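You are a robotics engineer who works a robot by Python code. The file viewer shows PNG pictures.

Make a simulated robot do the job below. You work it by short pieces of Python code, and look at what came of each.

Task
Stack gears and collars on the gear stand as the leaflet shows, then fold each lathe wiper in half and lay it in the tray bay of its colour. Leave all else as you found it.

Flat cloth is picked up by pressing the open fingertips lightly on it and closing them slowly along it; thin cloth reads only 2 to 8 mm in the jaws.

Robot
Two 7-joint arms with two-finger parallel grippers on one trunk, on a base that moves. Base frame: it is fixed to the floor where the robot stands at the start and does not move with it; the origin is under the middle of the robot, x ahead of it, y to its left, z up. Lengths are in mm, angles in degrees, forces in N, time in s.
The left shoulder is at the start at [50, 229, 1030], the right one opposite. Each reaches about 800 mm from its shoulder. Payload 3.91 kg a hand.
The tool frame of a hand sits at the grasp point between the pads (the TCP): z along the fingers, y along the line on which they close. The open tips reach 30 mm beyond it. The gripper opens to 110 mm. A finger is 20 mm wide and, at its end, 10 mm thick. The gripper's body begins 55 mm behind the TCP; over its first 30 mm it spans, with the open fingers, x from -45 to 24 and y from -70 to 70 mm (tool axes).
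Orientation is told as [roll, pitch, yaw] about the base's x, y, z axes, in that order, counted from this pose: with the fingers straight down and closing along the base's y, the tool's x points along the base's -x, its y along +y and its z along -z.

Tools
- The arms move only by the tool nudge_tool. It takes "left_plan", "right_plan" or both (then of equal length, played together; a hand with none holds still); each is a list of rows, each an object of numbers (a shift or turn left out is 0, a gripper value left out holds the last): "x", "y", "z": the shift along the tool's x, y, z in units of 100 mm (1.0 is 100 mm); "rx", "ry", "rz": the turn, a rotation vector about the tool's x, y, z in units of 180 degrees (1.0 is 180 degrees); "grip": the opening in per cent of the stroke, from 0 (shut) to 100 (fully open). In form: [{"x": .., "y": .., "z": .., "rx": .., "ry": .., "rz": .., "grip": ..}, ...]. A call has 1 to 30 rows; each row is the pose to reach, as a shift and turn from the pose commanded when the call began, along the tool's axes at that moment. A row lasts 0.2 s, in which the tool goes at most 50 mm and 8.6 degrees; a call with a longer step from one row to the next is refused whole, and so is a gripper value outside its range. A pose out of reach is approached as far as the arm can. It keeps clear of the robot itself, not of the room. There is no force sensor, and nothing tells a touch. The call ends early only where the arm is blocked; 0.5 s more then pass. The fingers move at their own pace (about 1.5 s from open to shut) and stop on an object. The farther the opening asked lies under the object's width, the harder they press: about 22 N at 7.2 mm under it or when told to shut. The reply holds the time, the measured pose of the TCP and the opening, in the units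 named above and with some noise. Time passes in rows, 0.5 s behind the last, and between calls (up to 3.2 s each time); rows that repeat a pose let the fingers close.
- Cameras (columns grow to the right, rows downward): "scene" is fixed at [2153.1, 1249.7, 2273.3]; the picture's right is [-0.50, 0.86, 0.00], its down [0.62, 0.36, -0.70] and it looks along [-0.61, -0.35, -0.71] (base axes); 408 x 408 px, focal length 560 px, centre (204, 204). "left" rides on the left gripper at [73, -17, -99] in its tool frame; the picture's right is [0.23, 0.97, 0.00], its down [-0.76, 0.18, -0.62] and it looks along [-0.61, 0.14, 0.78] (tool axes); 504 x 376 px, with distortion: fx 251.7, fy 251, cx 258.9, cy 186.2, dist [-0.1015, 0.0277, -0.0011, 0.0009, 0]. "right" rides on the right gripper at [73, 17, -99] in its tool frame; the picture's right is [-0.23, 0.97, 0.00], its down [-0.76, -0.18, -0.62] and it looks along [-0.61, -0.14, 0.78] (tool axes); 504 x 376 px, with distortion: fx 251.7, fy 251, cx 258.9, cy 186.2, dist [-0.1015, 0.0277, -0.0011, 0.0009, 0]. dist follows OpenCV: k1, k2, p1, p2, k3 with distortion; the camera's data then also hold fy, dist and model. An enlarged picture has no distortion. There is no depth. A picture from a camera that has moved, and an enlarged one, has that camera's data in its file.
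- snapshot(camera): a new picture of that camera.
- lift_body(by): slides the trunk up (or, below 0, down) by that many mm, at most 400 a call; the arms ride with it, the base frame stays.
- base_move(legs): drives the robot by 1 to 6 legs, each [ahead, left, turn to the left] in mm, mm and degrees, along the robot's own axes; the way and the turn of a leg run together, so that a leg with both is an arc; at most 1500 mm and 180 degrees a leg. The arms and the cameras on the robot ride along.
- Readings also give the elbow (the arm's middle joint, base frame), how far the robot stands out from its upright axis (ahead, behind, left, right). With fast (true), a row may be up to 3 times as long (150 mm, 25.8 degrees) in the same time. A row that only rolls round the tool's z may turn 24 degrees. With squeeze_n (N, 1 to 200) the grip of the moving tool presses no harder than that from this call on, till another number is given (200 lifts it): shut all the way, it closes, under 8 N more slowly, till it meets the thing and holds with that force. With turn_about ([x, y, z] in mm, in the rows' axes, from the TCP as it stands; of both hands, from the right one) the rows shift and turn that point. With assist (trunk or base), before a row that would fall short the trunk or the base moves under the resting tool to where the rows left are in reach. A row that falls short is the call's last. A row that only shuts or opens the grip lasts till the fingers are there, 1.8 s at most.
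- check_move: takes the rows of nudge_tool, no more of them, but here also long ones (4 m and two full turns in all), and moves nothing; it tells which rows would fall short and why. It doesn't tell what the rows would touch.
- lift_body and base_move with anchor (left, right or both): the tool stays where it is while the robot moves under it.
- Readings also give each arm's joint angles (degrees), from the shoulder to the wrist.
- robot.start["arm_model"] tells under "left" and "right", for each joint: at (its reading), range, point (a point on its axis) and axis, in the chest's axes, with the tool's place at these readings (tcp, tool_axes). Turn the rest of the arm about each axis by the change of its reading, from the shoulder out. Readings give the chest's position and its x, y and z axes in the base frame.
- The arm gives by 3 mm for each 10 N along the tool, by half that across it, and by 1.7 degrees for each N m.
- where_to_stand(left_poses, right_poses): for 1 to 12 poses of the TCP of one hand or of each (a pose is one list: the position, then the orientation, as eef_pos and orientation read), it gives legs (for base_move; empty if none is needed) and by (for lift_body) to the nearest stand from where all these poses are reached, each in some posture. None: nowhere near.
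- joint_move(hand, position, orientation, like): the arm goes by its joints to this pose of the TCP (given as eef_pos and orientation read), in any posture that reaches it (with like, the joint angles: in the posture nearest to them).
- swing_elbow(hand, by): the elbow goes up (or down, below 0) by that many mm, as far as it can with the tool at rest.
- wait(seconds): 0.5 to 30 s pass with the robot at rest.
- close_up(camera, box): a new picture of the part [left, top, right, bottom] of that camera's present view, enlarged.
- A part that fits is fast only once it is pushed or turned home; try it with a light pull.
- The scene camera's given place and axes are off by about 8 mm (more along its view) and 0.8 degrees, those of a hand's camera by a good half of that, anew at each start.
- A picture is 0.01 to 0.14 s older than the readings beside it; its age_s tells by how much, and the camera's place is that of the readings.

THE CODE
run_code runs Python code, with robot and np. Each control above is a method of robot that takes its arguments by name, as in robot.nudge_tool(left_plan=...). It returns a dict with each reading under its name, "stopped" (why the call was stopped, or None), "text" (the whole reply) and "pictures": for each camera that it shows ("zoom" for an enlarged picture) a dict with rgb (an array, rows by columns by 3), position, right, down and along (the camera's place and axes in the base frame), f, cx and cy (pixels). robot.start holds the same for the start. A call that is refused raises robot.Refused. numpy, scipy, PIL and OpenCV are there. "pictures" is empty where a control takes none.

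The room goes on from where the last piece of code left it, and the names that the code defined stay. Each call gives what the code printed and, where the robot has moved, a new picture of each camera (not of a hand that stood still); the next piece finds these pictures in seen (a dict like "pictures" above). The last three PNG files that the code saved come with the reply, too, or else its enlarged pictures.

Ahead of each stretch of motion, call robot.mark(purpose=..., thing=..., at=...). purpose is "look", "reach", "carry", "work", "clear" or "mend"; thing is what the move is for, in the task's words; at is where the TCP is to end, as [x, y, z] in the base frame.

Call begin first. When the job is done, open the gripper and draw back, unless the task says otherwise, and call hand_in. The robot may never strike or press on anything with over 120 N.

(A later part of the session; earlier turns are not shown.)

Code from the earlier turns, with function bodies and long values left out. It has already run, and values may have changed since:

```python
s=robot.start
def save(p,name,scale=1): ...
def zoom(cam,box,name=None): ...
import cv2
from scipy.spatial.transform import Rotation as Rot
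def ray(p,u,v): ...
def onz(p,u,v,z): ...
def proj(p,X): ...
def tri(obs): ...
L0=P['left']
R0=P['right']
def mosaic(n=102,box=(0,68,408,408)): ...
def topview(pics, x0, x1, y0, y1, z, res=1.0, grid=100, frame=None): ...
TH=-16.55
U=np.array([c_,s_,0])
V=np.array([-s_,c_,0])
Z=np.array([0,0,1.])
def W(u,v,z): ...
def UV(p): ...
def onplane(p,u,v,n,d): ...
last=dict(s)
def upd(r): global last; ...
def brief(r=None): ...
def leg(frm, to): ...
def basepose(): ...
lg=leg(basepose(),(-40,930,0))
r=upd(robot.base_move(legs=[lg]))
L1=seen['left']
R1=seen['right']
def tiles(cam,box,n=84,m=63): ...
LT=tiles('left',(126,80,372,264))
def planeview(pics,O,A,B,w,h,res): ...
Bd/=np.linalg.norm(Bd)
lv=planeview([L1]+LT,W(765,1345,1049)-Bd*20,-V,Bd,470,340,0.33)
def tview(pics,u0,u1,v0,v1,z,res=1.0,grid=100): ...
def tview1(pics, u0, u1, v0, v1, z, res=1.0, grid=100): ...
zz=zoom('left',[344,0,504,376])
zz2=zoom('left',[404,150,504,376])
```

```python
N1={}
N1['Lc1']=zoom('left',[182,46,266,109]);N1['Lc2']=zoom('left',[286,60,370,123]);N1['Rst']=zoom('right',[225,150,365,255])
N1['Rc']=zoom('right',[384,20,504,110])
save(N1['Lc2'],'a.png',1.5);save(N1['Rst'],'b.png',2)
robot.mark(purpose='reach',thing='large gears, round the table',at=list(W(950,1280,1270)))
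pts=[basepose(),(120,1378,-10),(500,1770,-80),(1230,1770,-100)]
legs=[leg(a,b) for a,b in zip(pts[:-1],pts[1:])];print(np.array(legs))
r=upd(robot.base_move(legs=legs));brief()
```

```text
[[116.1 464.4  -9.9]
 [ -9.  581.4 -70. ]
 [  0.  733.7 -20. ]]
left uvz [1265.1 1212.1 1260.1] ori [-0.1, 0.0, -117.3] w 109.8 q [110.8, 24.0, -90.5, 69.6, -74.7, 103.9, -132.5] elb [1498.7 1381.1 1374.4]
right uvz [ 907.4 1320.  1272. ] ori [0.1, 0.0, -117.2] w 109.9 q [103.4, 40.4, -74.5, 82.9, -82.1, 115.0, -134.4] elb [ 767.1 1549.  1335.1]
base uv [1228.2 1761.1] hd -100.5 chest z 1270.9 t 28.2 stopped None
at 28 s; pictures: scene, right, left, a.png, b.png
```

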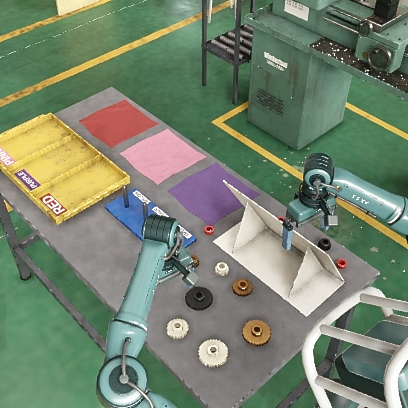

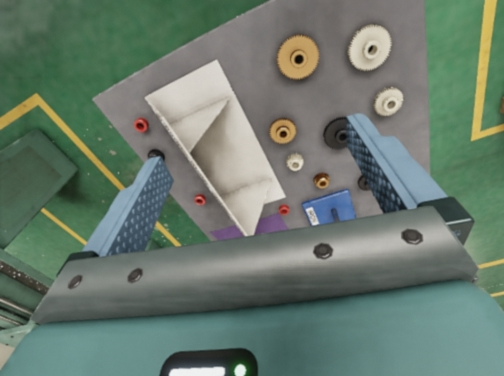

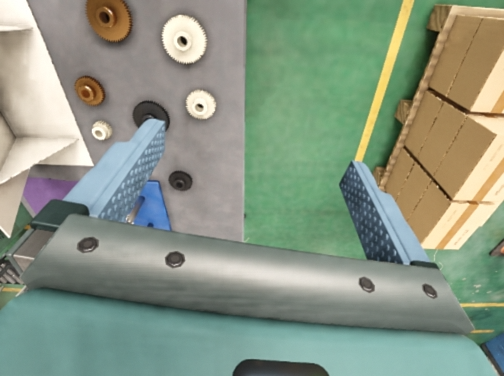

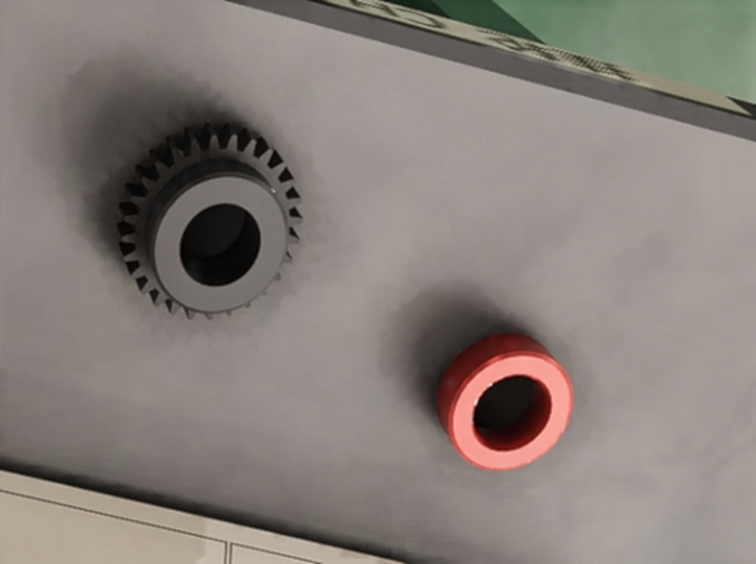

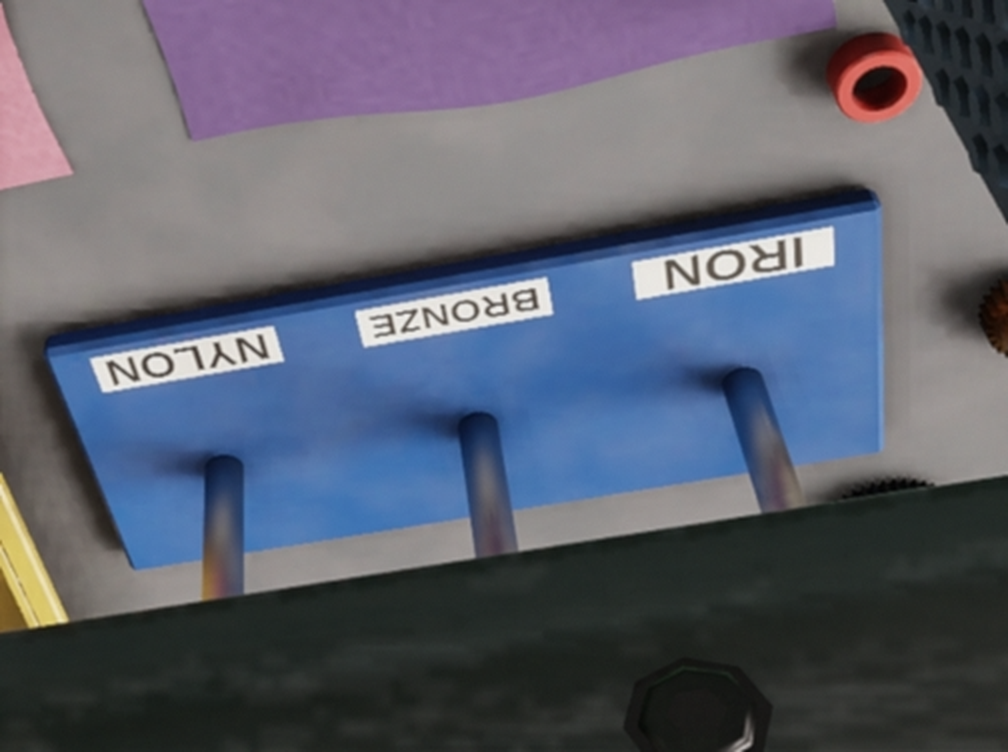

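```python
L2=seen['left'];R2=seen['right'];S2=seen['scene'];st2=dict(last)
for px in [(430,28),(397,118),(374,178),(408,0),(357,165)]:
    print(px,UV(onz(L2,*px,0)))
print('edge',UV(onz(L2,246,20,785)),UV(onz(L2,244,230,785)))
RT2=tiles('right',(120,10,420,230))
LT2=tiles('left',(60,0,240,210))
print(len(RT2),len(LT2))
save(tview([R2]+RT2,480,1260,700,1400,810,res=0.8),'a.png')
save(tview([L2]+LT2,780,1260,700,1400,810,res=0.8),'b.png')
```

```text
(430, 28) [2088.5 1219.5    0. ]
(397, 118) [2091.3  752.8    0. ]
(374, 178) [2094.1  314.8    0. ]
(408, 0) [1936.8 1320.1    0. ]
(357, 165) [1943.5  414.2    0. ]
edge [1237.2 1246.5  785. ] [1239.6  639.   785. ]
25 12
at 28 s; pictures: a.png, b.png
```

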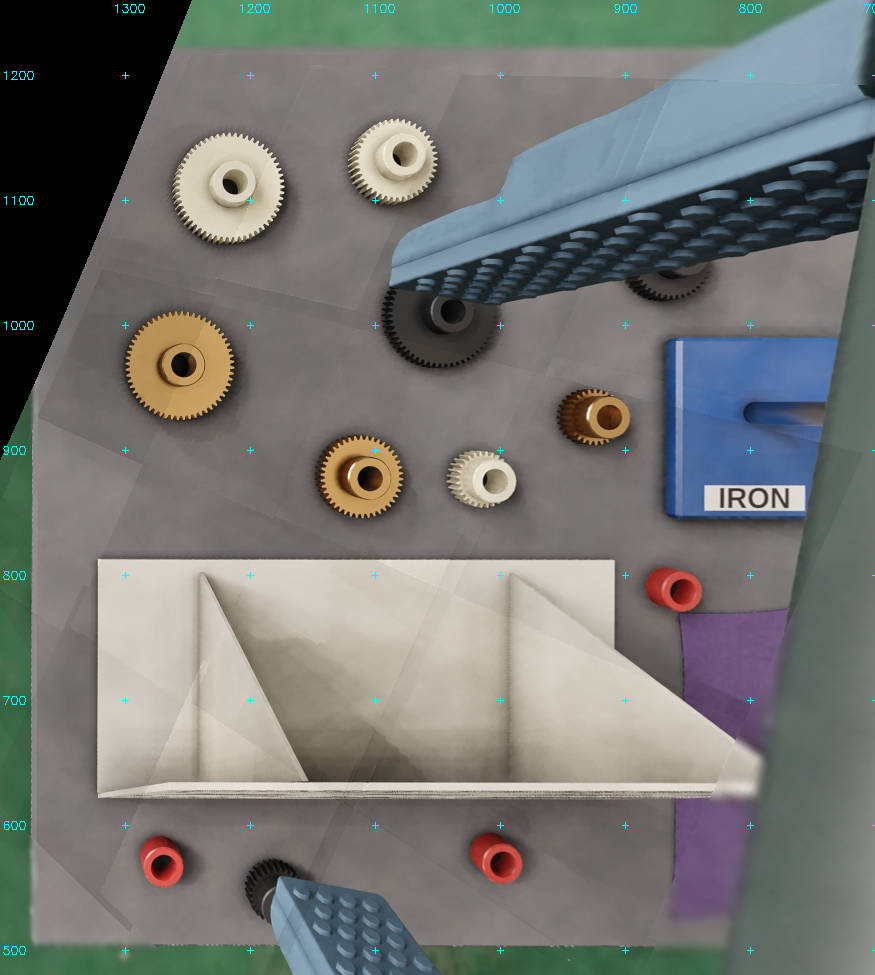

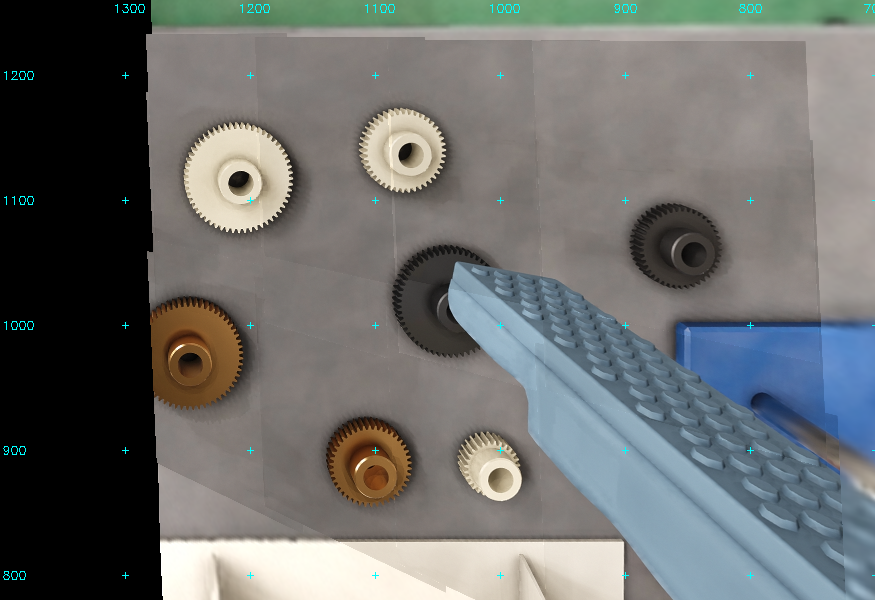

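```python
from scipy.optimize import least_squares
AM=s['arm_model']
R0m=np.diag([-1.,1,-1])
def ori2R(o): return Rot.from_euler('xyz',o,degrees=True).as_matrix()@R0m
def R2ori(R): return Rot.from_matrix(R@R0m).as_euler('xyz',degrees=True)
def fk(h,q,allp=False):
    m=AM[h];R=np.eye(3);t=np.zeros(3);pts=[]
    for i in range(7):
        a=np.array(m['axis'][i]);a=a/np.linalg.norm(a);p=np.array(m['point'][i])
        pts.append(R@p+t)
        Ri=Rot.from_rotvec(a*np.radians(q[i]-m['at'][i])).as_matrix()
        t=t+R@(p-Ri@p);R=R@Ri
    tcp=R@np.array(m['tcp'])+t;Rt=R@np.array(m['tool_axes']).T
    return (tcp,Rt,pts) if allp else (tcp,Rt)
def chest(r=None):
    r=r or last
    return np.array(r['chest position']),np.array(r['chest axes']).T
c0,Rc=chest();t,Rt=fk('right',last['right_joint angles']);print(c0+Rc@t,last['right_eef_pos'],R2ori(Rc@Rt),last['chest axes'])
G={'LN':(1112,1215),'LB':(968,1256),'LI':(1011,1045),'MN':(1133,1083),'MB':(878,1110),'MI':(1057,860),'SN':(876,1014),'SB':(927,924)}
PG={'I':(928,792),'B':(928,674),'N':(928,556)}
poses=[list(W(*G[k],830))+[0,0,TH+180] for k in('LN','LB','MB','SN','MI')]+[list(W(*PG[k],z))+[0,0,TH+180] for k in 'IN' for z in(840,970)]
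rr=robot.where_to_stand(right_poses=poses);print(rr['text'])
def endpose(legs,p=None):
    p=np.array(p or basepose(),float)
    for a,l,t in legs:
        th=np.radians(t);an=np.radians(p[2])+th/2;k=1 if abs(th)<1e-9 else np.sin(th/2)/(th/2)
        p=p+[k*(np.cos(an)*a-np.sin(an)*l),k*(np.sin(an)*a+np.cos(an)*l),t]
    return p
if rr['legs'] is not None: print(endpose(rr['legs']))
for uu in (1000,900,850,800,760):
    rr=robot.where_to_stand(right_poses=[list(W(uu,1100,830))+[0,0,TH+180],list(W(uu,800,830))+[0,0,TH+180]])
    print(uu,rr['text'],endpose(rr['legs']) if rr['legs'] is not None else None)
```

```text
[1243.9 1005.9 1273.3] [1245.8, 1006.8, 1272.0] [   0.    -0.1 -117.2] [[-0.4572, -0.8893, 0.0], [0.8893, -0.4572, -0.0002], [0.0002, -0.0001, 1.0]]
legs: [[825.0, 450.0, 0.0]]
by: -200.0
[1519.6  867.7 -100.5]
1000 legs: [[450.0, 375.0, 0.0], [0.0, 0.0, 15.0]]
by: -200.0 [1514.5 1250.1  -85.5]
900 legs: [[675.0, 450.0, 0.0]]
by: -100.0 [1547.  1015.1 -100.5]
850 legs: [[750.0, 450.0, 0.0]]
by: -200.0 [1533.3  941.4 -100.5]
800 legs: [[825.0, 450.0, 0.0]]
by: -200.0 [1519.6  867.7 -100.5]
760 legs: [[825.0, 450.0, 0.0]]
by: -200.0 [1519.6  867.7 -100.5]
at 28 s; pictures: scene
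```

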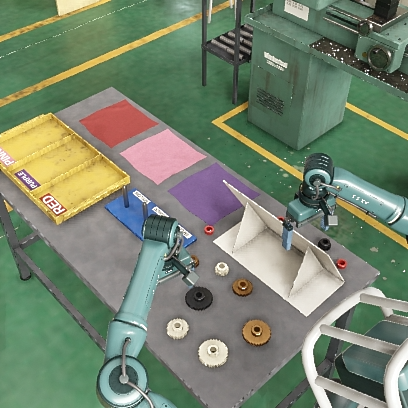

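```python
robot.mark(purpose='reach',thing='large gears, round the table',at=list(W(950,608,1272)))
pts=[basepose(),(1440,1690,-100),(1570,1420,-108),(1485,760,-140)]
legs=[leg(a,b) for a,b in zip(pts[:-1],pts[1:])];print(np.array(legs))
r=upd(robot.base_move(legs=legs));brief();print(r['stands out'])
```

```text
[[ 32.2 221.1   0.5]
 [230.7 191.6  -8. ]
 [602.5 302.5 -32. ]]
left uvz [1184.5  336.8 1259.7] ori [0.0, 0.1, -155.3] w 109.8 q [110.8, 24.0, -90.5, 69.6, -74.7, 103.9, -132.5] elb [1473.9  323.2 1372.4]
right uvz [ 968.2  641.6 1272.3] ori [-0.1, -0.1, -155.5] w 109.9 q [103.4, 40.4, -74.5, 82.9, -82.1, 115.0, -134.4] elb [1003.5  914.3 1330. ]
base uv [1496.9  789. ] hd -138.8 chest z 1270.5 t 40.6 stopped stopped in leg 3: the robot was blocked (the scanner: something stands in the base's way); the commanded pose is now the measured one
[581.0, 295.0, 400.0, 485.0]
at 41 s; pictures: scene, right, left
```

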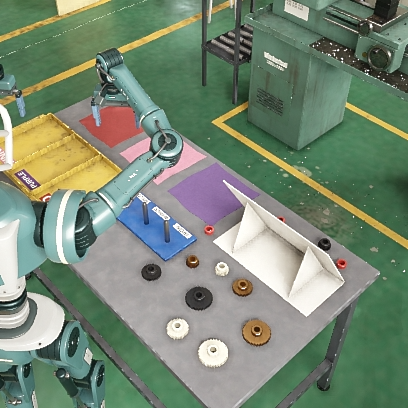

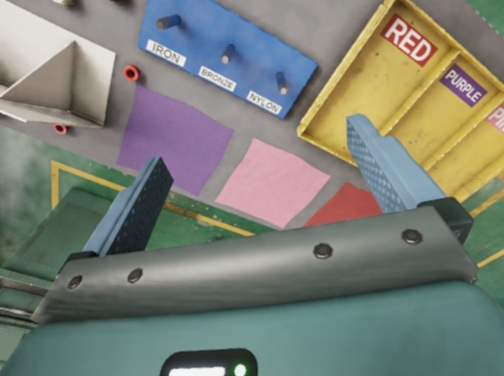

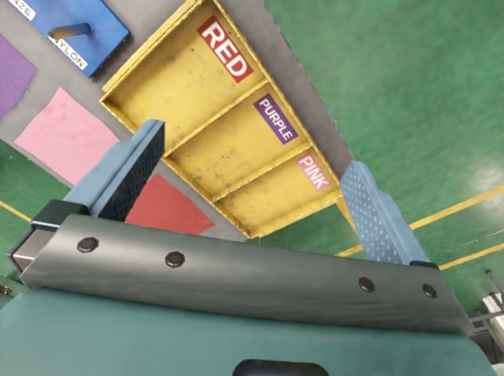

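```python
L3=seen['left'];R3=seen['right'];S3=seen['scene'];st3=dict(last)
RT3=tiles('right',(40,0,504,235))
LT3=tiles('left',(0,0,360,245))
zs=zoom('scene',[0,248,160,408]);save(zs,'a.png',2)
zp=zoom('right',[150,0,310,120]);save(zp,'b.png',2)
zf=zoom('right',[90,90,420,260]);save(zf,'c.png',2.5)
```

```text
at 41 s; pictures: a.png, b.png, c.png
```

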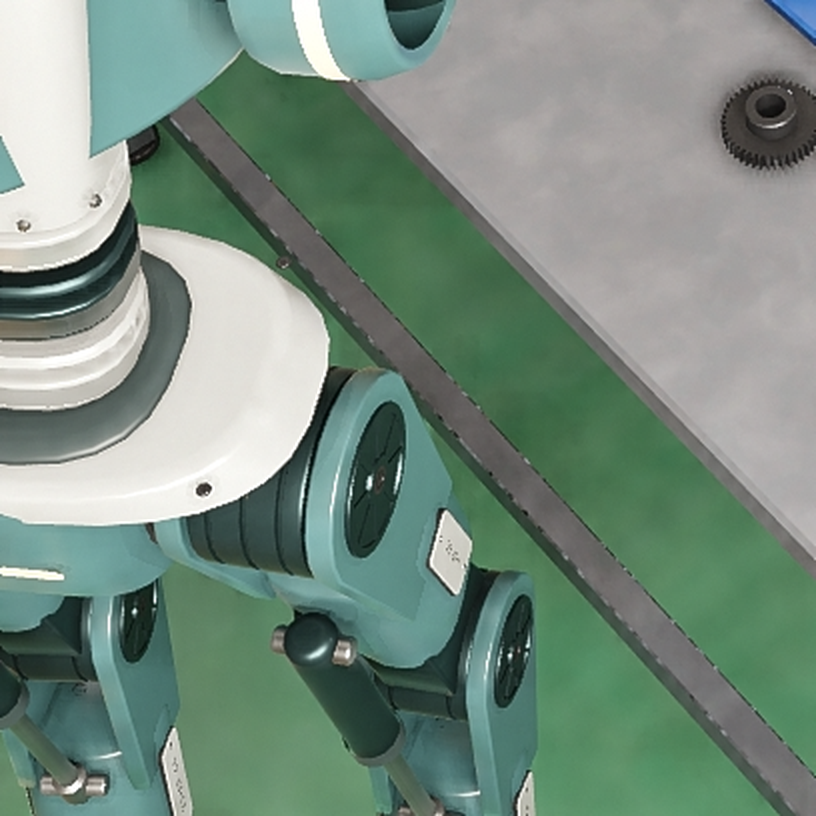

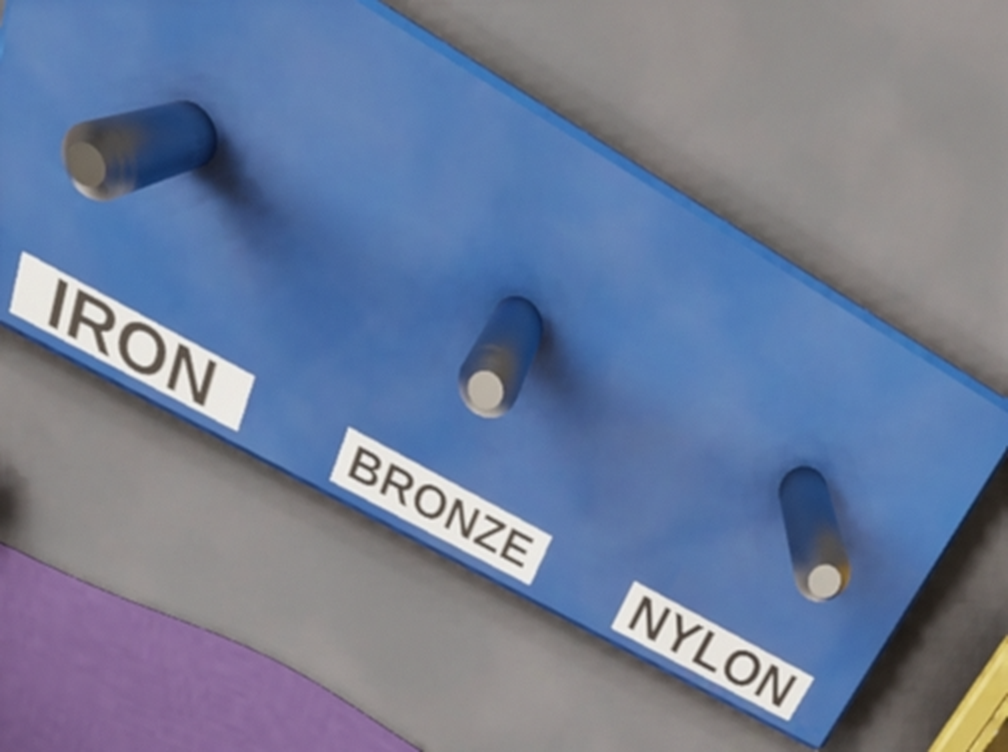

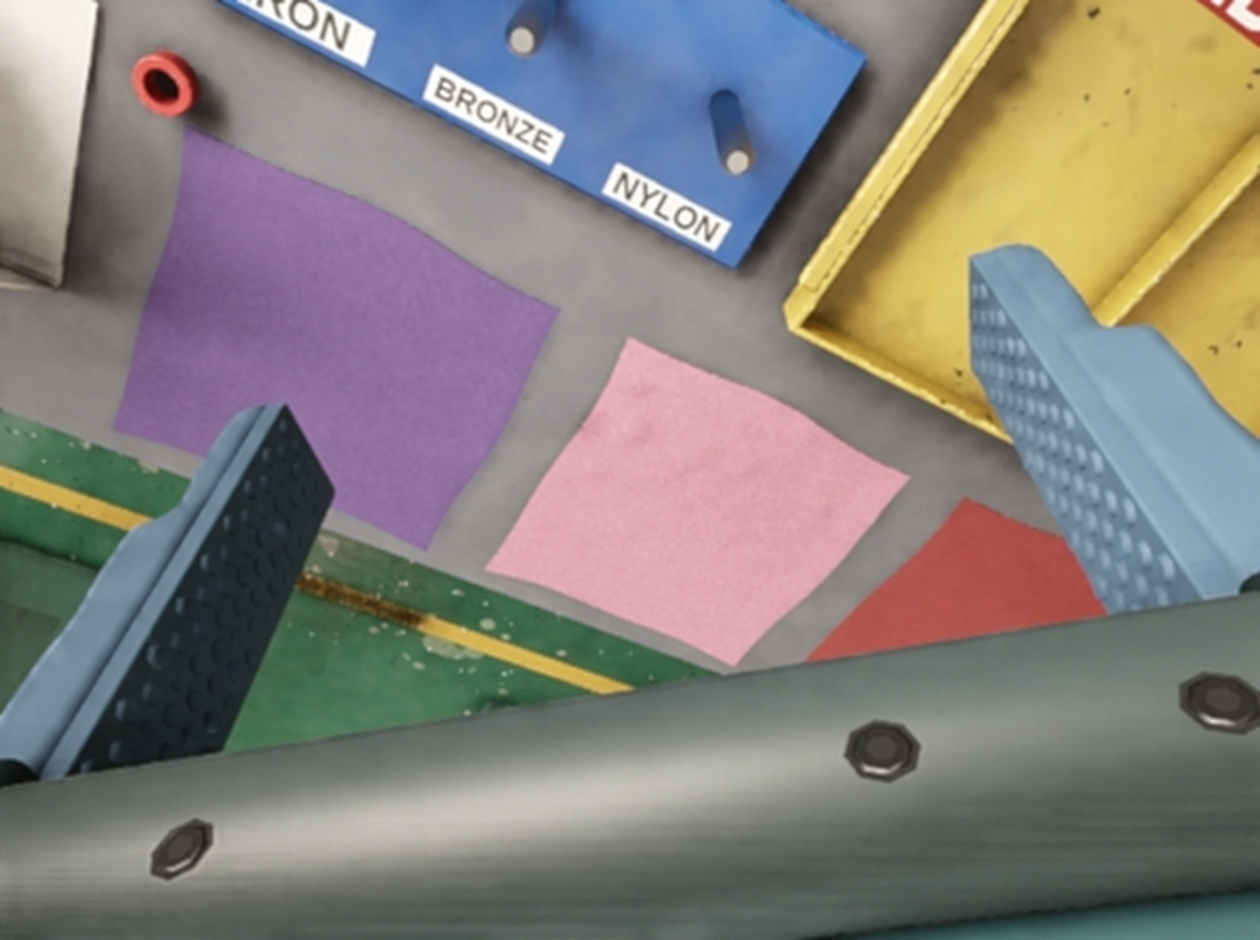

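```python
robot.mark(purpose='reach',thing='large iron gear',at=list(W(968,642,1082)))
r=upd(robot.lift_body(by=-190));brief()
```

```text
left uvz [1183.4  335.9 1071.1] ori [0.0, 0.1, -155.3] w 109.8 q [110.8, 24.0, -90.4, 69.5, -74.7, 104.0, -132.6] elb [1475.7  324.5 1185. ]
right uvz [ 968.7  641.9 1082.5] ori [-0.1, -0.1, -155.5] w 109.9 q [103.5, 40.4, -74.5, 82.8, -82.0, 115.1, -134.4] elb [1001.3  908.9 1141.7]
base uv [1496.9  789. ] hd -138.8 chest z 1079.3 t 43.5 stopped None
at 44 s; pictures: scene, right, left
```

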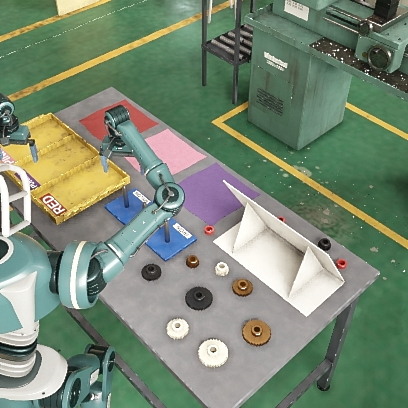

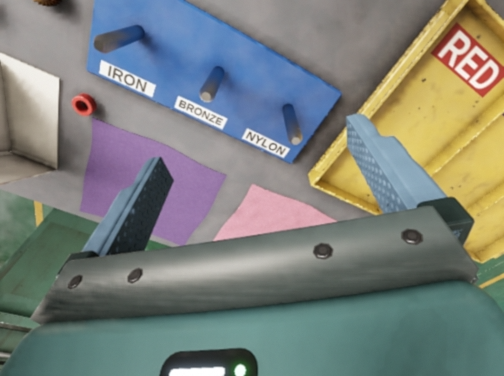

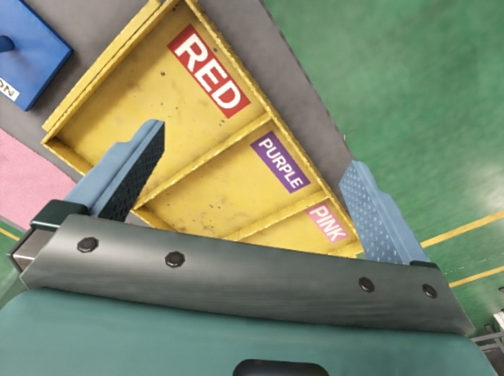

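```python
L4=seen['left'];R4=seen['right'];S4=seen['scene'];st4=dict(last)
RT4=tiles('right',(30,0,504,235))
np.set_printoptions(precision=3)
print(np.std([t['position'] for t in RT4],0),np.std([t['along'] for t in RT4],0),R4['position'],RT4[0]['position'])
sn=[robot.snapshot(camera='right') for i in range(12)]
print(sn[0].keys(), sn[0]['time_s'] if 'time_s' in sn[0] else None)
print(np.std([x['pictures']['right']['position'] for x in sn],0),np.std([x['pictures']['right']['along'] for x in sn],0))
if 'right_eef_pos' in sn[0]: print(np.array([x['right_eef_pos']+x['right_orientation'] for x in sn]))
fa=zoom('right',[118,140,202,203]);fb=zoom('right',[322,100,406,163])
save(np.hstack([fa['rgb'],fb['rgb']]),'a.png',1.5)
```

```text
[0. 0. 0.] [0. 0. 0.] [1185.6  355.1 1181.1] [1185.6  355.1 1181.1]
dict_keys(['stopped', 'text', 'taken', 'pictures']) None
[0. 0. 0.] [0. 0. 0.]
at 44 s; pictures: a.png
```

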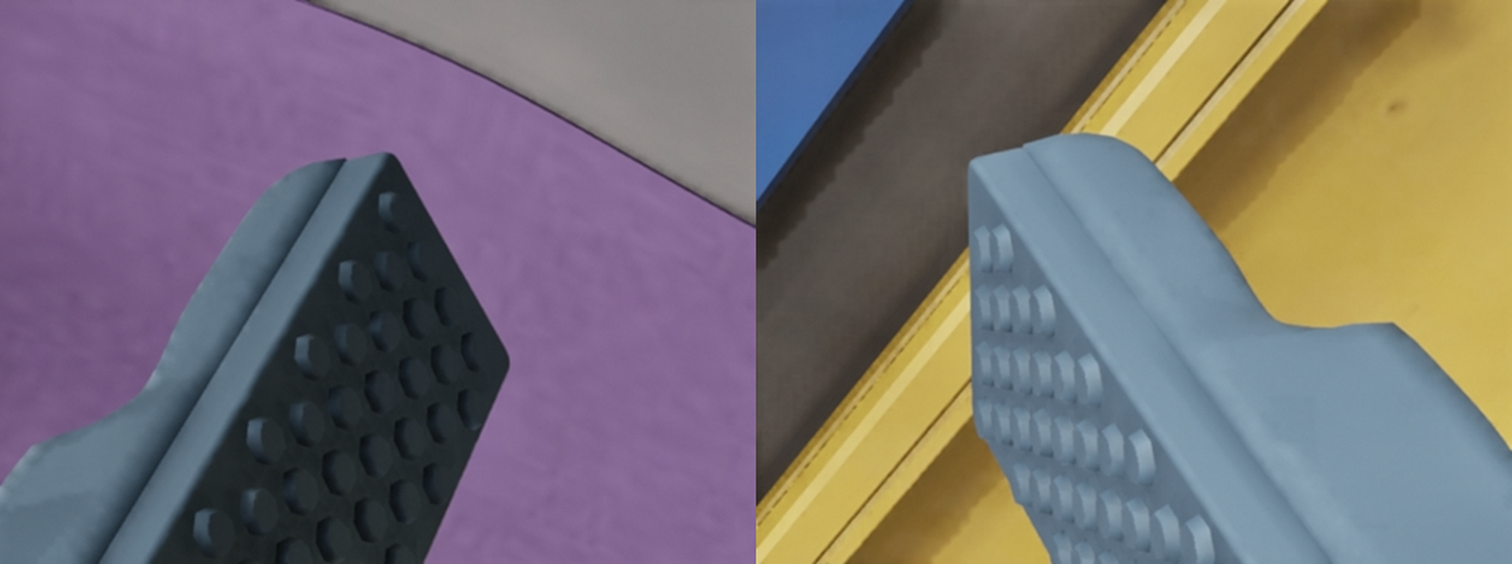

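```python
def camR(p): return np.stack([p['right'],p['down'],p['along']],1)
def mount(p,st,h):
    R=ori2R(st[h+'_orientation']);return R.T@(p['position']-np.array(st[h+'_eef_pos'])),R.T@camR(p)
for h,vs in(('right',[(R0,s),(R2,st2),(R3,st3),(R4,st4)]),('left',[(L0,s),(L2,st2),(L3,st3),(L4,st4)])):
    for p,st in vs:
        t,R=mount(p,st,h);print(h,t,R.T.ravel())
Rm=Rot.from_matrix([mount(p,st,'right')[1] for p,st in [(R0,s),(R2,st2),(R3,st3),(R4,st4)]]).mean().as_matrix()
tm=np.mean([mount(p,st,'right')[0] for p,st in [(R0,s),(R2,st2),(R3,st3),(R4,st4)]],0)
def toolcam(p,t,R): return {**p,'position':t,'right':R[:,0],'down':R[:,1],'along':R[:,2]}
for p,pxs in((fa,[(392,151),(511,362)]),(fb,[(968-756,160),(973-756,425)])):
    q=toolcam(p,tm,Rm)
    for u,v in pxs: print(onz(q,u/1.5,v/1.5,30))
print(fa['f'],fa['cx'],fa['cy'])
```

```text
right [ 74.27   17.499 -97.17 ] [-0.229  0.974  0.001 -0.762 -0.178 -0.623 -0.606 -0.143  0.782]
right [ 73.674  17.514 -98.67 ] [-0.229  0.973  0.002 -0.76  -0.178 -0.625 -0.608 -0.144  0.78 ]
right [ 74.513  17.052 -97.16 ] [-0.226  0.974 -0.003 -0.763 -0.179 -0.621 -0.606 -0.138  0.784]
right [ 73.858  16.312 -98.758] [-0.225  0.974 -0.001 -0.763 -0.177 -0.622 -0.606 -0.139  0.783]
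left [ 73.8   -17.673 -98.869] [ 0.229  0.973 -0.002 -0.761  0.178 -0.624 -0.607  0.144  0.782]
left [ 72.58  -18.276 -97.668] [ 0.231  0.973 -0.002 -0.761  0.179 -0.623 -0.606  0.145  0.782]
left [ 72.807 -17.444 -98.473] [ 0.228  0.974  0.001 -0.761  0.178 -0.624 -0.608  0.141  0.781]
left [ 74.812 -17.733 -98.87 ] [ 0.226  0.974  0.    -0.761  0.176 -0.625 -0.609  0.141  0.781]
[ 10.898 -58.407  30.   ]
[ -8.036 -58.349  30.   ]
[11.21  50.813 30.   ]
[-8.292 50.896 30.   ]
1428.6 828.9 274.2
at 44 s; pictures: none, as the robot has not moved
```

```python
np.set_printoptions(precision=2)
from scipy import ndimage as ndi
def sample(pics,Pn):
    # colour at 3D points from the best tile (most central); returns colours, mask
    sh=Pn.shape[:-1];Q=Pn.reshape(-1,3);out=np.zeros((len(Q),3),np.float32);done=np.zeros(len(Q),bool)
    c=Q.mean(0);sc=[]
    for p in pics:
        h,w=p['rgb'].shape[:2];uv=proj(p,c)[0]
        sc.append(max(abs(uv[0]-w/2)/w,abs(uv[1]-h/2)/h)+(10 if 'dist' in p else 0))
    for i in np.argsort(sc):
        p=pics[i];h,w=p['rgb'].shape[:2]
        idx=np.where(~done)[0]
        if len(idx)==0:break
        uv=proj(p,Q[idx])-PIXOFF;m=(uv[:,0]>=0)&(uv[:,0]<=w-1)&(uv[:,1]>=0)&(uv[:,1]<=h-1)&((Q[idx]-p['position'])@p['along']>0)
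        if m.any():
            for k in range(3): out[idx[m],k]=ndi.map_coordinates(p['rgb'][...,k].astype(np.float32),[uv[m,1],uv[m,0]],order=1)
            done[idx[m]]=True
    return out.reshape(sh+(3,)),done.reshape(sh)
PIXOFF=0.5
def patch(pics,uc,vc,z,half=30,res=0.2,halfv=None):
    hv=halfv or half
    us=uc+half-np.arange(int(2*half/res))*res;vs=vc+hv-np.arange(int(2*hv/res))*res
    UU,VV=np.meshgrid(us,vs,indexing='ij')
    im,m=sample(pics,UU[...,None]*U+VV[...,None]*V+z*Z)
    return im.astype(np.uint8),(lambda c,r:(uc+half-r*res,vc+hv-c*res))
VW={'R1':[N1['Rst'],N1['Rc'],R1],'R2':RT2+[R2],'R3':RT3+[R3],'R4':RT4+[R4]}
rows=[]
for k in('R1','R3','R4'):
    im,f=patch(VW[k],905,674,797,half=70,halfv=190,res=0.35);rows.append(im)
save(np.vstack(rows),'a.png')
rows=[]
for k in('R3','R4'):
    rows.append(np.hstack([patch(VW[k],*PG[g],900,half=30,res=0.15)[0] for g in 'IBN']))
save(np.vstack(rows),'b.png')
```

```text
at 44 s; pictures: a.png, b.png
```

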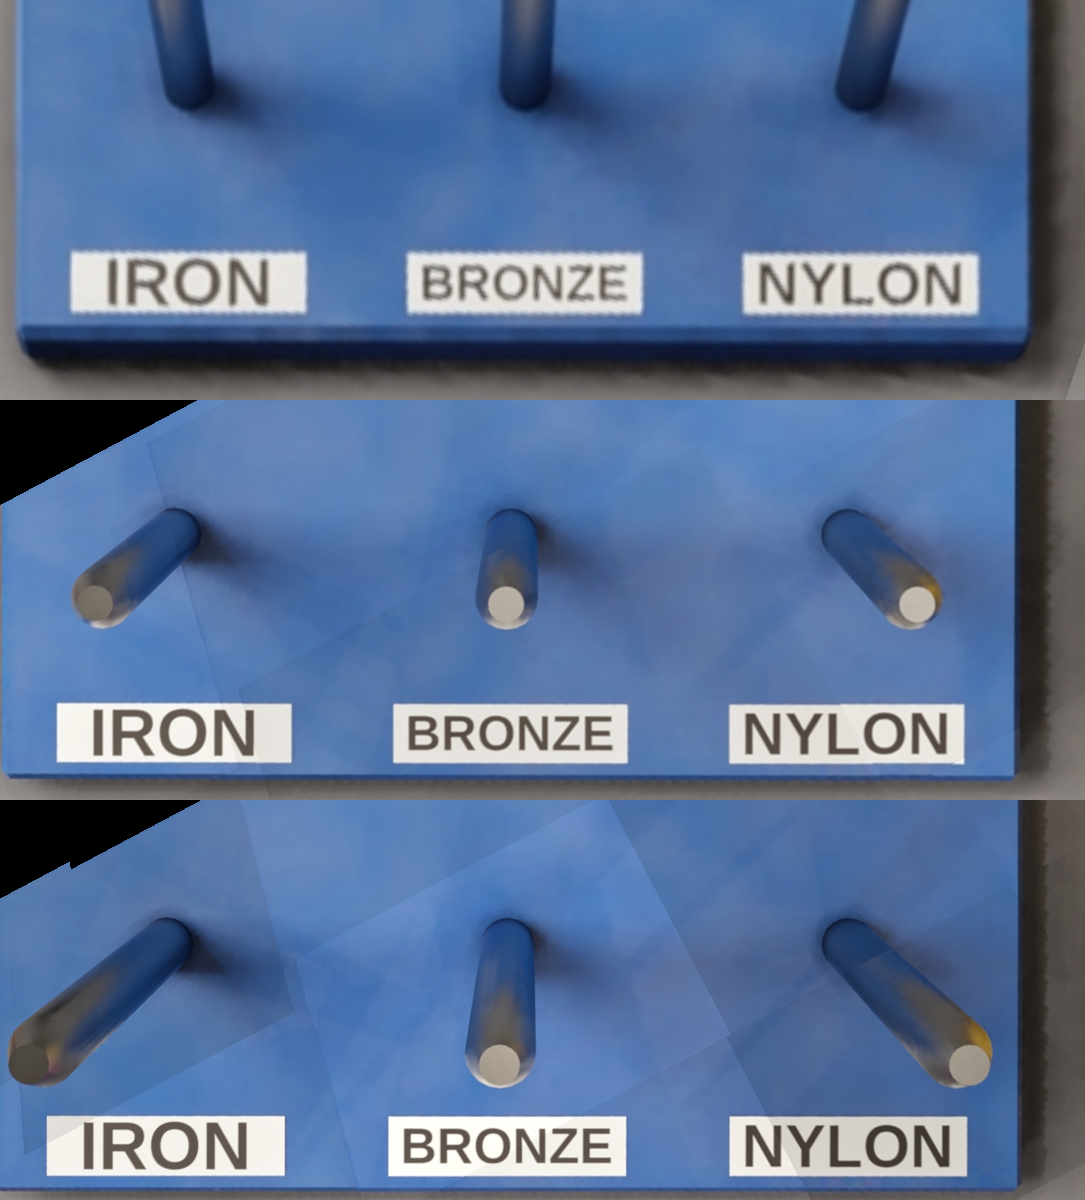

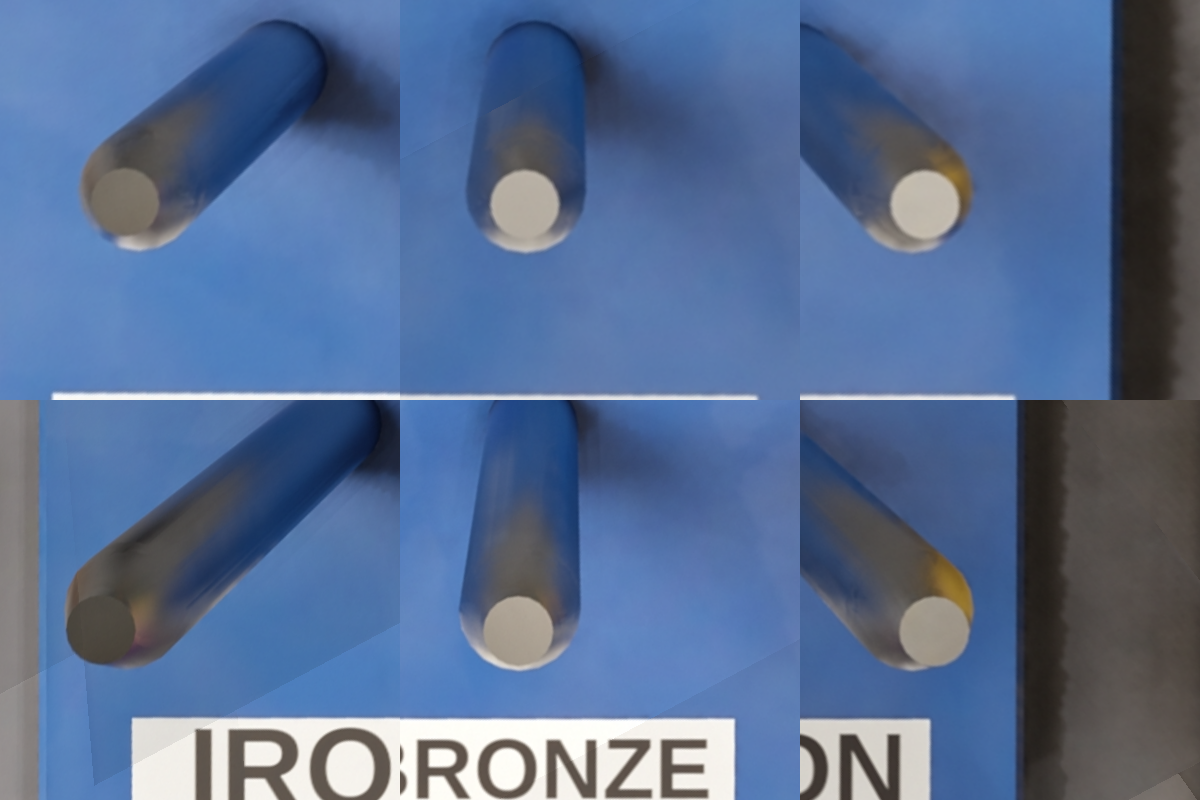

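```python
def circ(pics,c,z,r,search=8,rs=1.2,show=None,arc=None,res=0.2):
    """find a horizontal circle of radius about r near c=(u,v) on plane z"""
    half=r+search+3
    im,f=patch(pics,c[0],c[1],z,half=half,res=res)
    g=cv2.GaussianBlur(np.sqrt(im.astype(np.float32)+4),(0,0),1.2)
    gx=cv2.Sobel(g,cv2.CV_32F,1,0)/8;gy=cv2.Sobel(g,cv2.CV_32F,0,1)/8
    an=np.linspace(0,2*np.pi,90,endpoint=False)
    if arc is not None: an=np.radians(np.linspace(arc[0],arc[1],90))
    ca,sa=np.cos(an),np.sin(an);n=im.shape[0];best=(-1,)
    cs=np.arange(-search,search+.01,0.4)/res+n/2
    CX,CY=np.meshgrid(cs,cs)
    for rr_ in np.arange(r-rs,r+rs+.01,0.3):
        X=np.clip(np.round(CX[...,None]+rr_/res*ca),0,n-1).astype(int);Y=np.clip(np.round(CY[...,None]+rr_/res*sa),0,n-1).astype(int)
        e=np.linalg.norm(gx[Y,X]*ca[:,None]+gy[Y,X]*sa[:,None],axis=-1)
        sc=np.sqrt(e).mean(-1);i=np.unravel_index(sc.argmax(),sc.shape)
        if sc[i]>best[0]: best=(sc[i],CX[i],CY[i],rr_/res)
    _,cx,cy,R=best
    for it in range(2):
        d=np.arange(-0.7,0.71,0.05)/res
        X=cx+(R+d[None])*ca[:,None];Y=cy+(R+d[None])*sa[:,None]
        e=np.sqrt(sum((ndi.map_coordinates(gx[...,k],[Y,X],order=1)*ca[:,None]+ndi.map_coordinates(gy[...,k],[Y,X],order=1)*sa[:,None])**2 for k in range(3)))
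        j=e.argmax(1);ex=X[np.arange(90),j];ey=Y[np.arange(90),j];w=np.sqrt(np.minimum(e.max(1)/np.median(e.max(1)),1.5))
        o=least_squares(lambda p:w*(np.hypot(ex-p[0],ey-p[1])-p[2]),[cx,cy,R],loss='cauchy',f_scale=0.7)
        cx,cy,R=o.x
    if show is not None:
        v=im.copy()
        for a in an[::3]: cv2.circle(v,(int(round(cx+R*np.cos(a))),int(round(cy+R*np.sin(a)))),1,(0,255,0),-1)
        show.append(cv2.resize(v,(240,240)))
    u,v=f(cx,cy);return np.array([u,v,z]),R*res
def sheet(ims,name,n=5):
    ims=list(ims)+[np.zeros_like(ims[0])]*(-len(ims)%n)
    save(np.vstack([np.hstack(ims[i:i+n]) for i in range(0,len(ims),n)]),name)
OBS=[] # (view, feature, direction in camera frame, weight)
def addobs(view,feat,uvz,r=None):
    p=VW[view][-1];X=W(*uvz)-p['position'];d=camR(p).T@X
    OBS[:]=[o for o in OBS if not(o[0]==view and o[1]==feat)]
    OBS.append((view,feat,d/np.linalg.norm(d),None if r is None else r/abs(X[2])))
def label(pics,vc):
    im,f=patch(pics,863,vc,797,half=22,halfv=55,res=0.15)
    m=(im.min(2)>140).astype(np.uint8);m=ndi.binary_fill_holes(m);lab,n=ndi.label(m)
    m=(lab==np.argmax(np.bincount(lab.ravel())[1:])+1).astype(np.uint8)
    cnt=max(cv2.findContours(m,cv2.RETR_EXTERNAL,cv2.CHAIN_APPROX_NONE)[0],key=len)[:,0].astype(float)
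    x0,y0=np.percentile(cnt,3,0);x1,y1=np.percentile(cnt,97,0)
    def ln(sel,a,b): return np.polyfit(cnt[sel,a],cnt[sel,b],1)
    inx=(cnt[:,0]>x0+20)&(cnt[:,0]<x1-20);iny=(cnt[:,1]>y0+15)&(cnt[:,1]<y1-15)
    T=ln(inx&(cnt[:,1]<y0+12),0,1);B=ln(inx&(cnt[:,1]>y1-12),0,1);Lf=ln(iny&(cnt[:,0]<x0+12),1,0);Rg=ln(iny&(cnt[:,0]>x1-12),1,0)
    out=[]
    for h in(T,B):
        for v in(Lf,Rg):
            x=(v[0]*h[1]+v[1])/(1-v[0]*h[0]);out.append(list(f(x,h[0]*x+h[1]))+[797])
    return np.array(out)
sh=[]
for k in('R3','R4'):
    for g in 'IBN':
        c,r_=circ(VW[k],np.array(PG[g])+[-2,10 if g!='N' else 6],900,5.1,search=8,rs=0.4,show=sh);print(k,g,c,r_);addobs(k,'peg'+g,c,r_)
for k in('R1','R3','R4'):
    for g in 'IBN':
        cs=label(VW[k],PG[g][1]+2)
        if k=='R4' and g=='I': continue
        for i,c in enumerate(cs): addobs(k,'lab%s%d'%(g,i),c)
        print(k,g,cs.mean(0),cs[0]-cs[3])
COL={'C1':(786,858),'C2':(570,1005),'C3':(570,1270)}
for k in('R1','R2','R3','R4'):
    c,r_=circ(VW[k],COL['C1'],803,9.5,search=12,rs=0.6,show=sh);print(k,c,r_);addobs(k,'C1',c,r_)
for k in('R1','R2'):
    c,r_=circ(VW[k],COL['C2'],803,9.5,search=12,rs=0.6,show=sh);print(k,c,r_);addobs(k,'C2',c,r_)
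for g in('LN','LB','LI','MN','MB','SN','SB'):
    c,r_=circ(VW['R2'],G[g],813,9.5,search=12,rs=0.6,show=sh);print(g,c,r_);addobs('R2',g,c,r_)
sheet(sh,'a.png')
```

```text
R3 I [927.7  803.36 900.  ] 5.128552363361729
R3 B [927.43 685.34 900.  ] 5.151709065640124
R3 N [927.38 567.3  900.  ] 5.16012019865319
R4 I [923.6  806.93 900.  ] 5.178919002014474
R4 B [922.96 686.39 900.  ] 5.555234326019471
R4 N [923.34 565.9  900.  ] 5.237881150226563
R1 I [875.27 798.18 797.  ] [19.61 82.69  0.  ]
R1 B [875.13 680.46 797.  ] [19.88 82.6   0.  ]
R1 N [875.   562.89 797.  ] [20.15 82.73  0.  ]
R3 I [858.67 803.2  797.  ] [21.07 82.21  0.  ]
R3 B [858.38 685.45 797.  ] [20.95 82.06  0.  ]
R3 N [858.36 567.76 797.  ] [20.89 82.21  0.  ]
R4 B [853.95 686.63 797.  ] [21.   83.23  0.  ]
R4 N [853.88 567.25 797.  ] [20.85 83.09  0.  ]
R1 [797.11 857.   803.  ] 9.866537697793374
R2 [784.88 847.15 803.  ] 10.352942485622384
R3 [784.49 861.78 803.  ] 10.255556801456292
R4 [779.84 864.86 803.  ] 10.497794866670537
R1 [ 577.05 1002.09  803.  ] 10.147173043440326
R2 [564.1  992.85 803.  ] 10.321039249583471
LN [1113.99 1213.17  813.  ] 9.992065309860983
LB [ 968.45 1253.97  813.  ] 9.929523958530169
LI [1010.92 1039.58  813.  ] 9.94993268095785
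MN [1135.97 1077.76  813.  ] 9.966514997602548
MB [ 877.77 1105.69  813.  ] 9.866338775684035
SN [ 875.58 1006.16  813.  ] 9.975869838392892
SB [926.5  915.33 813.  ] 9.901692451271266
at 44 s; pictures: a.png
```

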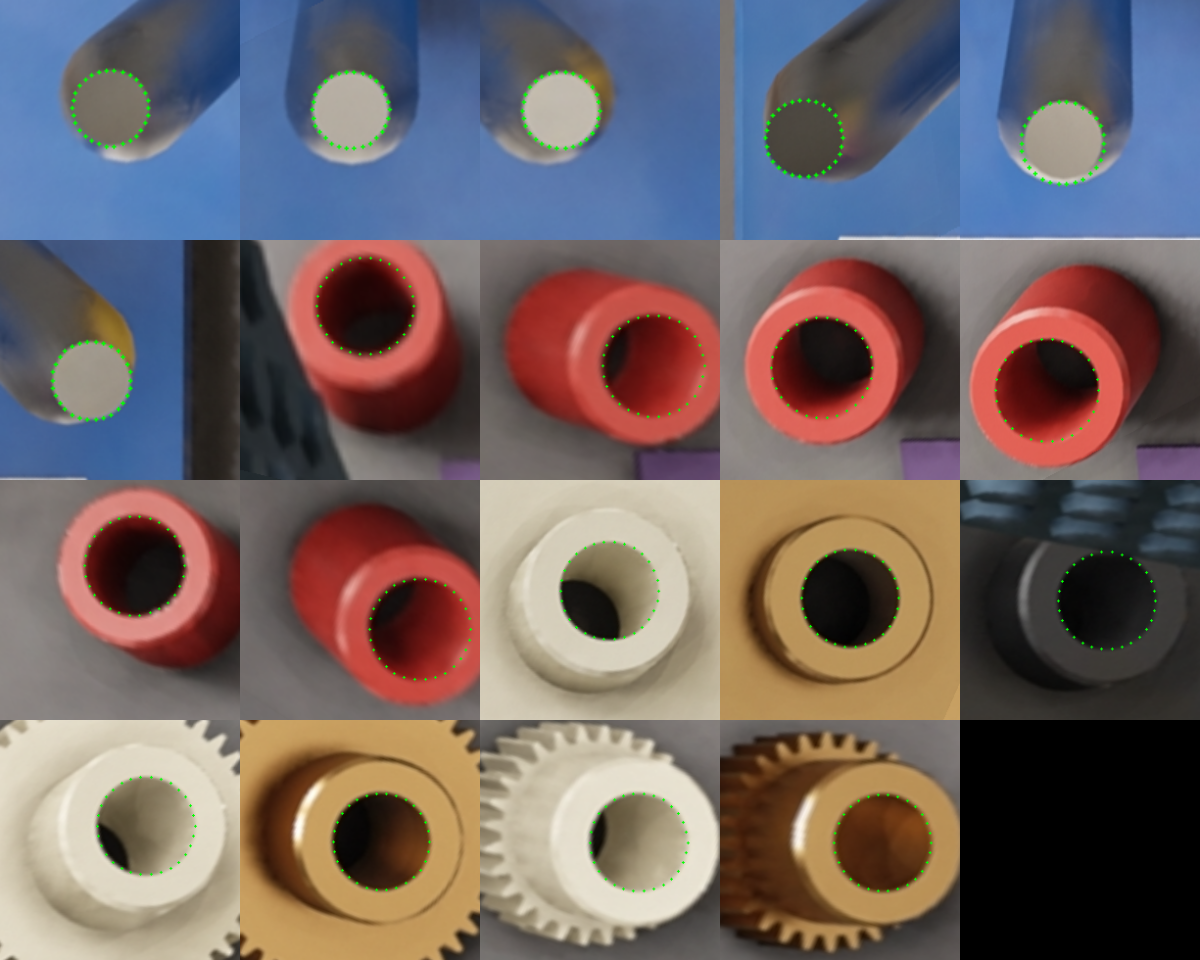

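```python
c,r_=circ(VW['R4'],(923.4,686.4),900,5.1,search=1,rs=0.1,arc=(150,390));print(c,r_);addobs('R4','pegB',c,r_)
c,r_=circ([zoom('right',[0,0,84,63])]+VW['R4'],G['SB'],813,10,search=8) if False else (None,None)
MOUNT={'right':(np.array([73.4,17.1,-98.6]),Rm)}
def camdir(p,u,v):
    return camR(p).T@ray(p,u,v)[1]
FING={'right':[(camdir(fa,392/1.5,151/1.5),(10,-54.95,30)),(camdir(fa,511/1.5,362/1.5),(-10,-54.95,30)),(camdir(fb,212/1.5,160/1.5),(10,54.95,30)),(camdir(fb,217/1.5,425/1.5),(-10,54.95,30))]}
GROUPZ=lambda f:('peg' if f.startswith('peg') else 'lab' if f.startswith('lab') else 'col' if f[0]=='C' and len(f)==2 else 'gear' if f in G else f)
CAL={'right':np.zeros(6),'left':np.zeros(6)}
def vh(k): return 'right' if k[0]=='R' else 'left'
def adjust(verbose=True,sp=0.5,sa=0.05):
    views=sorted({o[0] for o in OBS});feats=sorted({o[1] for o in OBS});groups=sorted({GROUPZ(f) for f in feats})
    z0={g:{'peg':905,'lab':805,'col':812,'gear':818}.get(g,790) for g in groups};x0={}
    for k,f,d,r_ in OBS:
        p=VW[k][-1];dd=camR(p)@d;x0[f]=(p['position']+dd*(z0[GROUPZ(f)]-p['position'][2])/dd[2])[:2]
    X0=np.r_[np.zeros(12),np.zeros(6*len(views)),np.ravel([x0[f] for f in feats]),[z0[g] for g in groups]]
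    def unpack(x):
        cal={'right':x[:6],'left':x[6:12]};i=12;dv=x[i:i+6*len(views)].reshape(-1,6);i+=6*len(views)
        xy=x[i:i+2*len(feats)].reshape(-1,2);zs=dict(zip(groups,x[i+2*len(feats):]))
        return cal,dict(zip(views,dv)),{f:np.r_[xy[j],zs[GROUPZ(f)]] for j,f in enumerate(feats)}
    def res(x,det=False):
        cal,dv,F=unpack(x);out=[];cams={};D=[]
        for k in views:
            p=VW[k][-1];c=cal[vh(k)];R=camR(p)
            cams[k]=(p['position']+R@c[:3]+dv[k][:3],Rot.from_rotvec(np.radians(dv[k][3:])).as_matrix()@R@Rot.from_rotvec(np.radians(c[3:])).as_matrix())
            out+=list(dv[k][:3]/sp)+list(dv[k][3:]/sa)
        for k,f,d,r_ in OBS:
            o,R=cams[k];X=R.T@(F[f]-o);n=np.linalg.norm(X);e=(X/n-d)*n;out+=list(e/(0.1+n*0.0004));D.append((k,f,np.linalg.norm(e)))
        for h,c in cal.items():
            out+=list(c[:3]/3)+list(c[3:]/0.5)
            if h in FING:
                t,R=MOUNT[h];o=t+R@c[:3];R=R@Rot.from_rotvec(np.radians(c[3:])).as_matrix()
                for d,X in FING[h]:
                    X=R.T@(np.array(X)-o);n=np.linalg.norm(X);e=(X/n-d)*n;out+=list(e/0.5);D.append((h,'fing',np.linalg.norm(e)))
        return D if det else np.array(out)
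    o=least_squares(res,X0,loss='soft_l1',f_scale=2,x_scale='jac')
    cal,dv,F=unpack(o.x);CAL.update(cal);sd=np.sqrt(np.diag(np.linalg.pinv(o.jac.T@o.jac)))
    if verbose:
        print('cal',cal,'sd',sd[:12],'cost',o.cost);print({k:v for k,v in dv.items()})
        print('worst',[(a,b,round(c,2)) for a,b,c in sorted(res(o.x,True),key=lambda t:-t[2])[:8]])
        print('zsd',dict(zip(groups,sd[-len(groups):].round(2))))
    return {f:UV(X) for f,X in F.items()}
F=adjust()
for f,X in F.items():
    if not f.startswith('lab') or f.endswith('0'): print(f,X)
```

```text
[923.42 686.33 900.  ] 5.205924552251303
cal {'right': array([ 4.08, -0.55, -0.63, -0.07, -0.11,  0.02]), 'left': array([-0., -0., -0., -0., -0., -0.])} sd [0.37 0.39 0.68 0.1  0.06 0.11 3.   3.   3.   0.5  0.5  0.5 ] cost 12.139010472342026
{'R1': array([-0.11, -0.07,  0.16,  0.  , -0.01, -0.02]), 'R2': array([ 0.03, -0.12, -0.13, -0.  , -0.01,  0.01]), 'R3': array([-0.33,  0.43,  0.11,  0.05,  0.03, -0.01]), 'R4': array([ 0.43, -0.2 , -0.14, -0.02, -0.03,  0.01])}
worst [('R1', 'labI0', np.float64(0.52)), ('right', 'fing', np.float64(0.5)), ('R1', 'labI1', np.float64(0.46)), ('R1', 'labB2', np.float64(0.41)), ('R1', 'labN0', np.float64(0.4)), ('R1', 'labB0', np.float64(0.39)), ('R1', 'labN2', np.float64(0.39)), ('right', 'fing', np.float64(0.35))]
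zsd {'col': np.float64(1.28), 'gear': np.float64(1.32), 'lab': np.float64(1.38), 'peg': np.float64(1.52)}
C1 [790.24 856.58 814.34]
C2 [574.12 999.22 814.34]
LB [ 971.39 1253.51  816.64]
LI [1013.32 1040.42  816.64]
LN [1115.88 1212.85  816.64]
MB [ 881.08 1106.2   816.64]
MN [1137.55 1078.31  816.64]
SB [929.27 916.91 816.64]
SN [ 878.77 1007.24  816.64]
labB0 [873.71 723.5  811.78]
labI0 [874.04 838.45 811.78]
labN0 [873.52 608.63 811.78]
pegB [931.53 682.93 913.4 ]
pegI [931.89 797.81 913.4 ]
pegN [931.33 568.19 913.4 ]
at 44 s; pictures: none, as the robot has not moved
```

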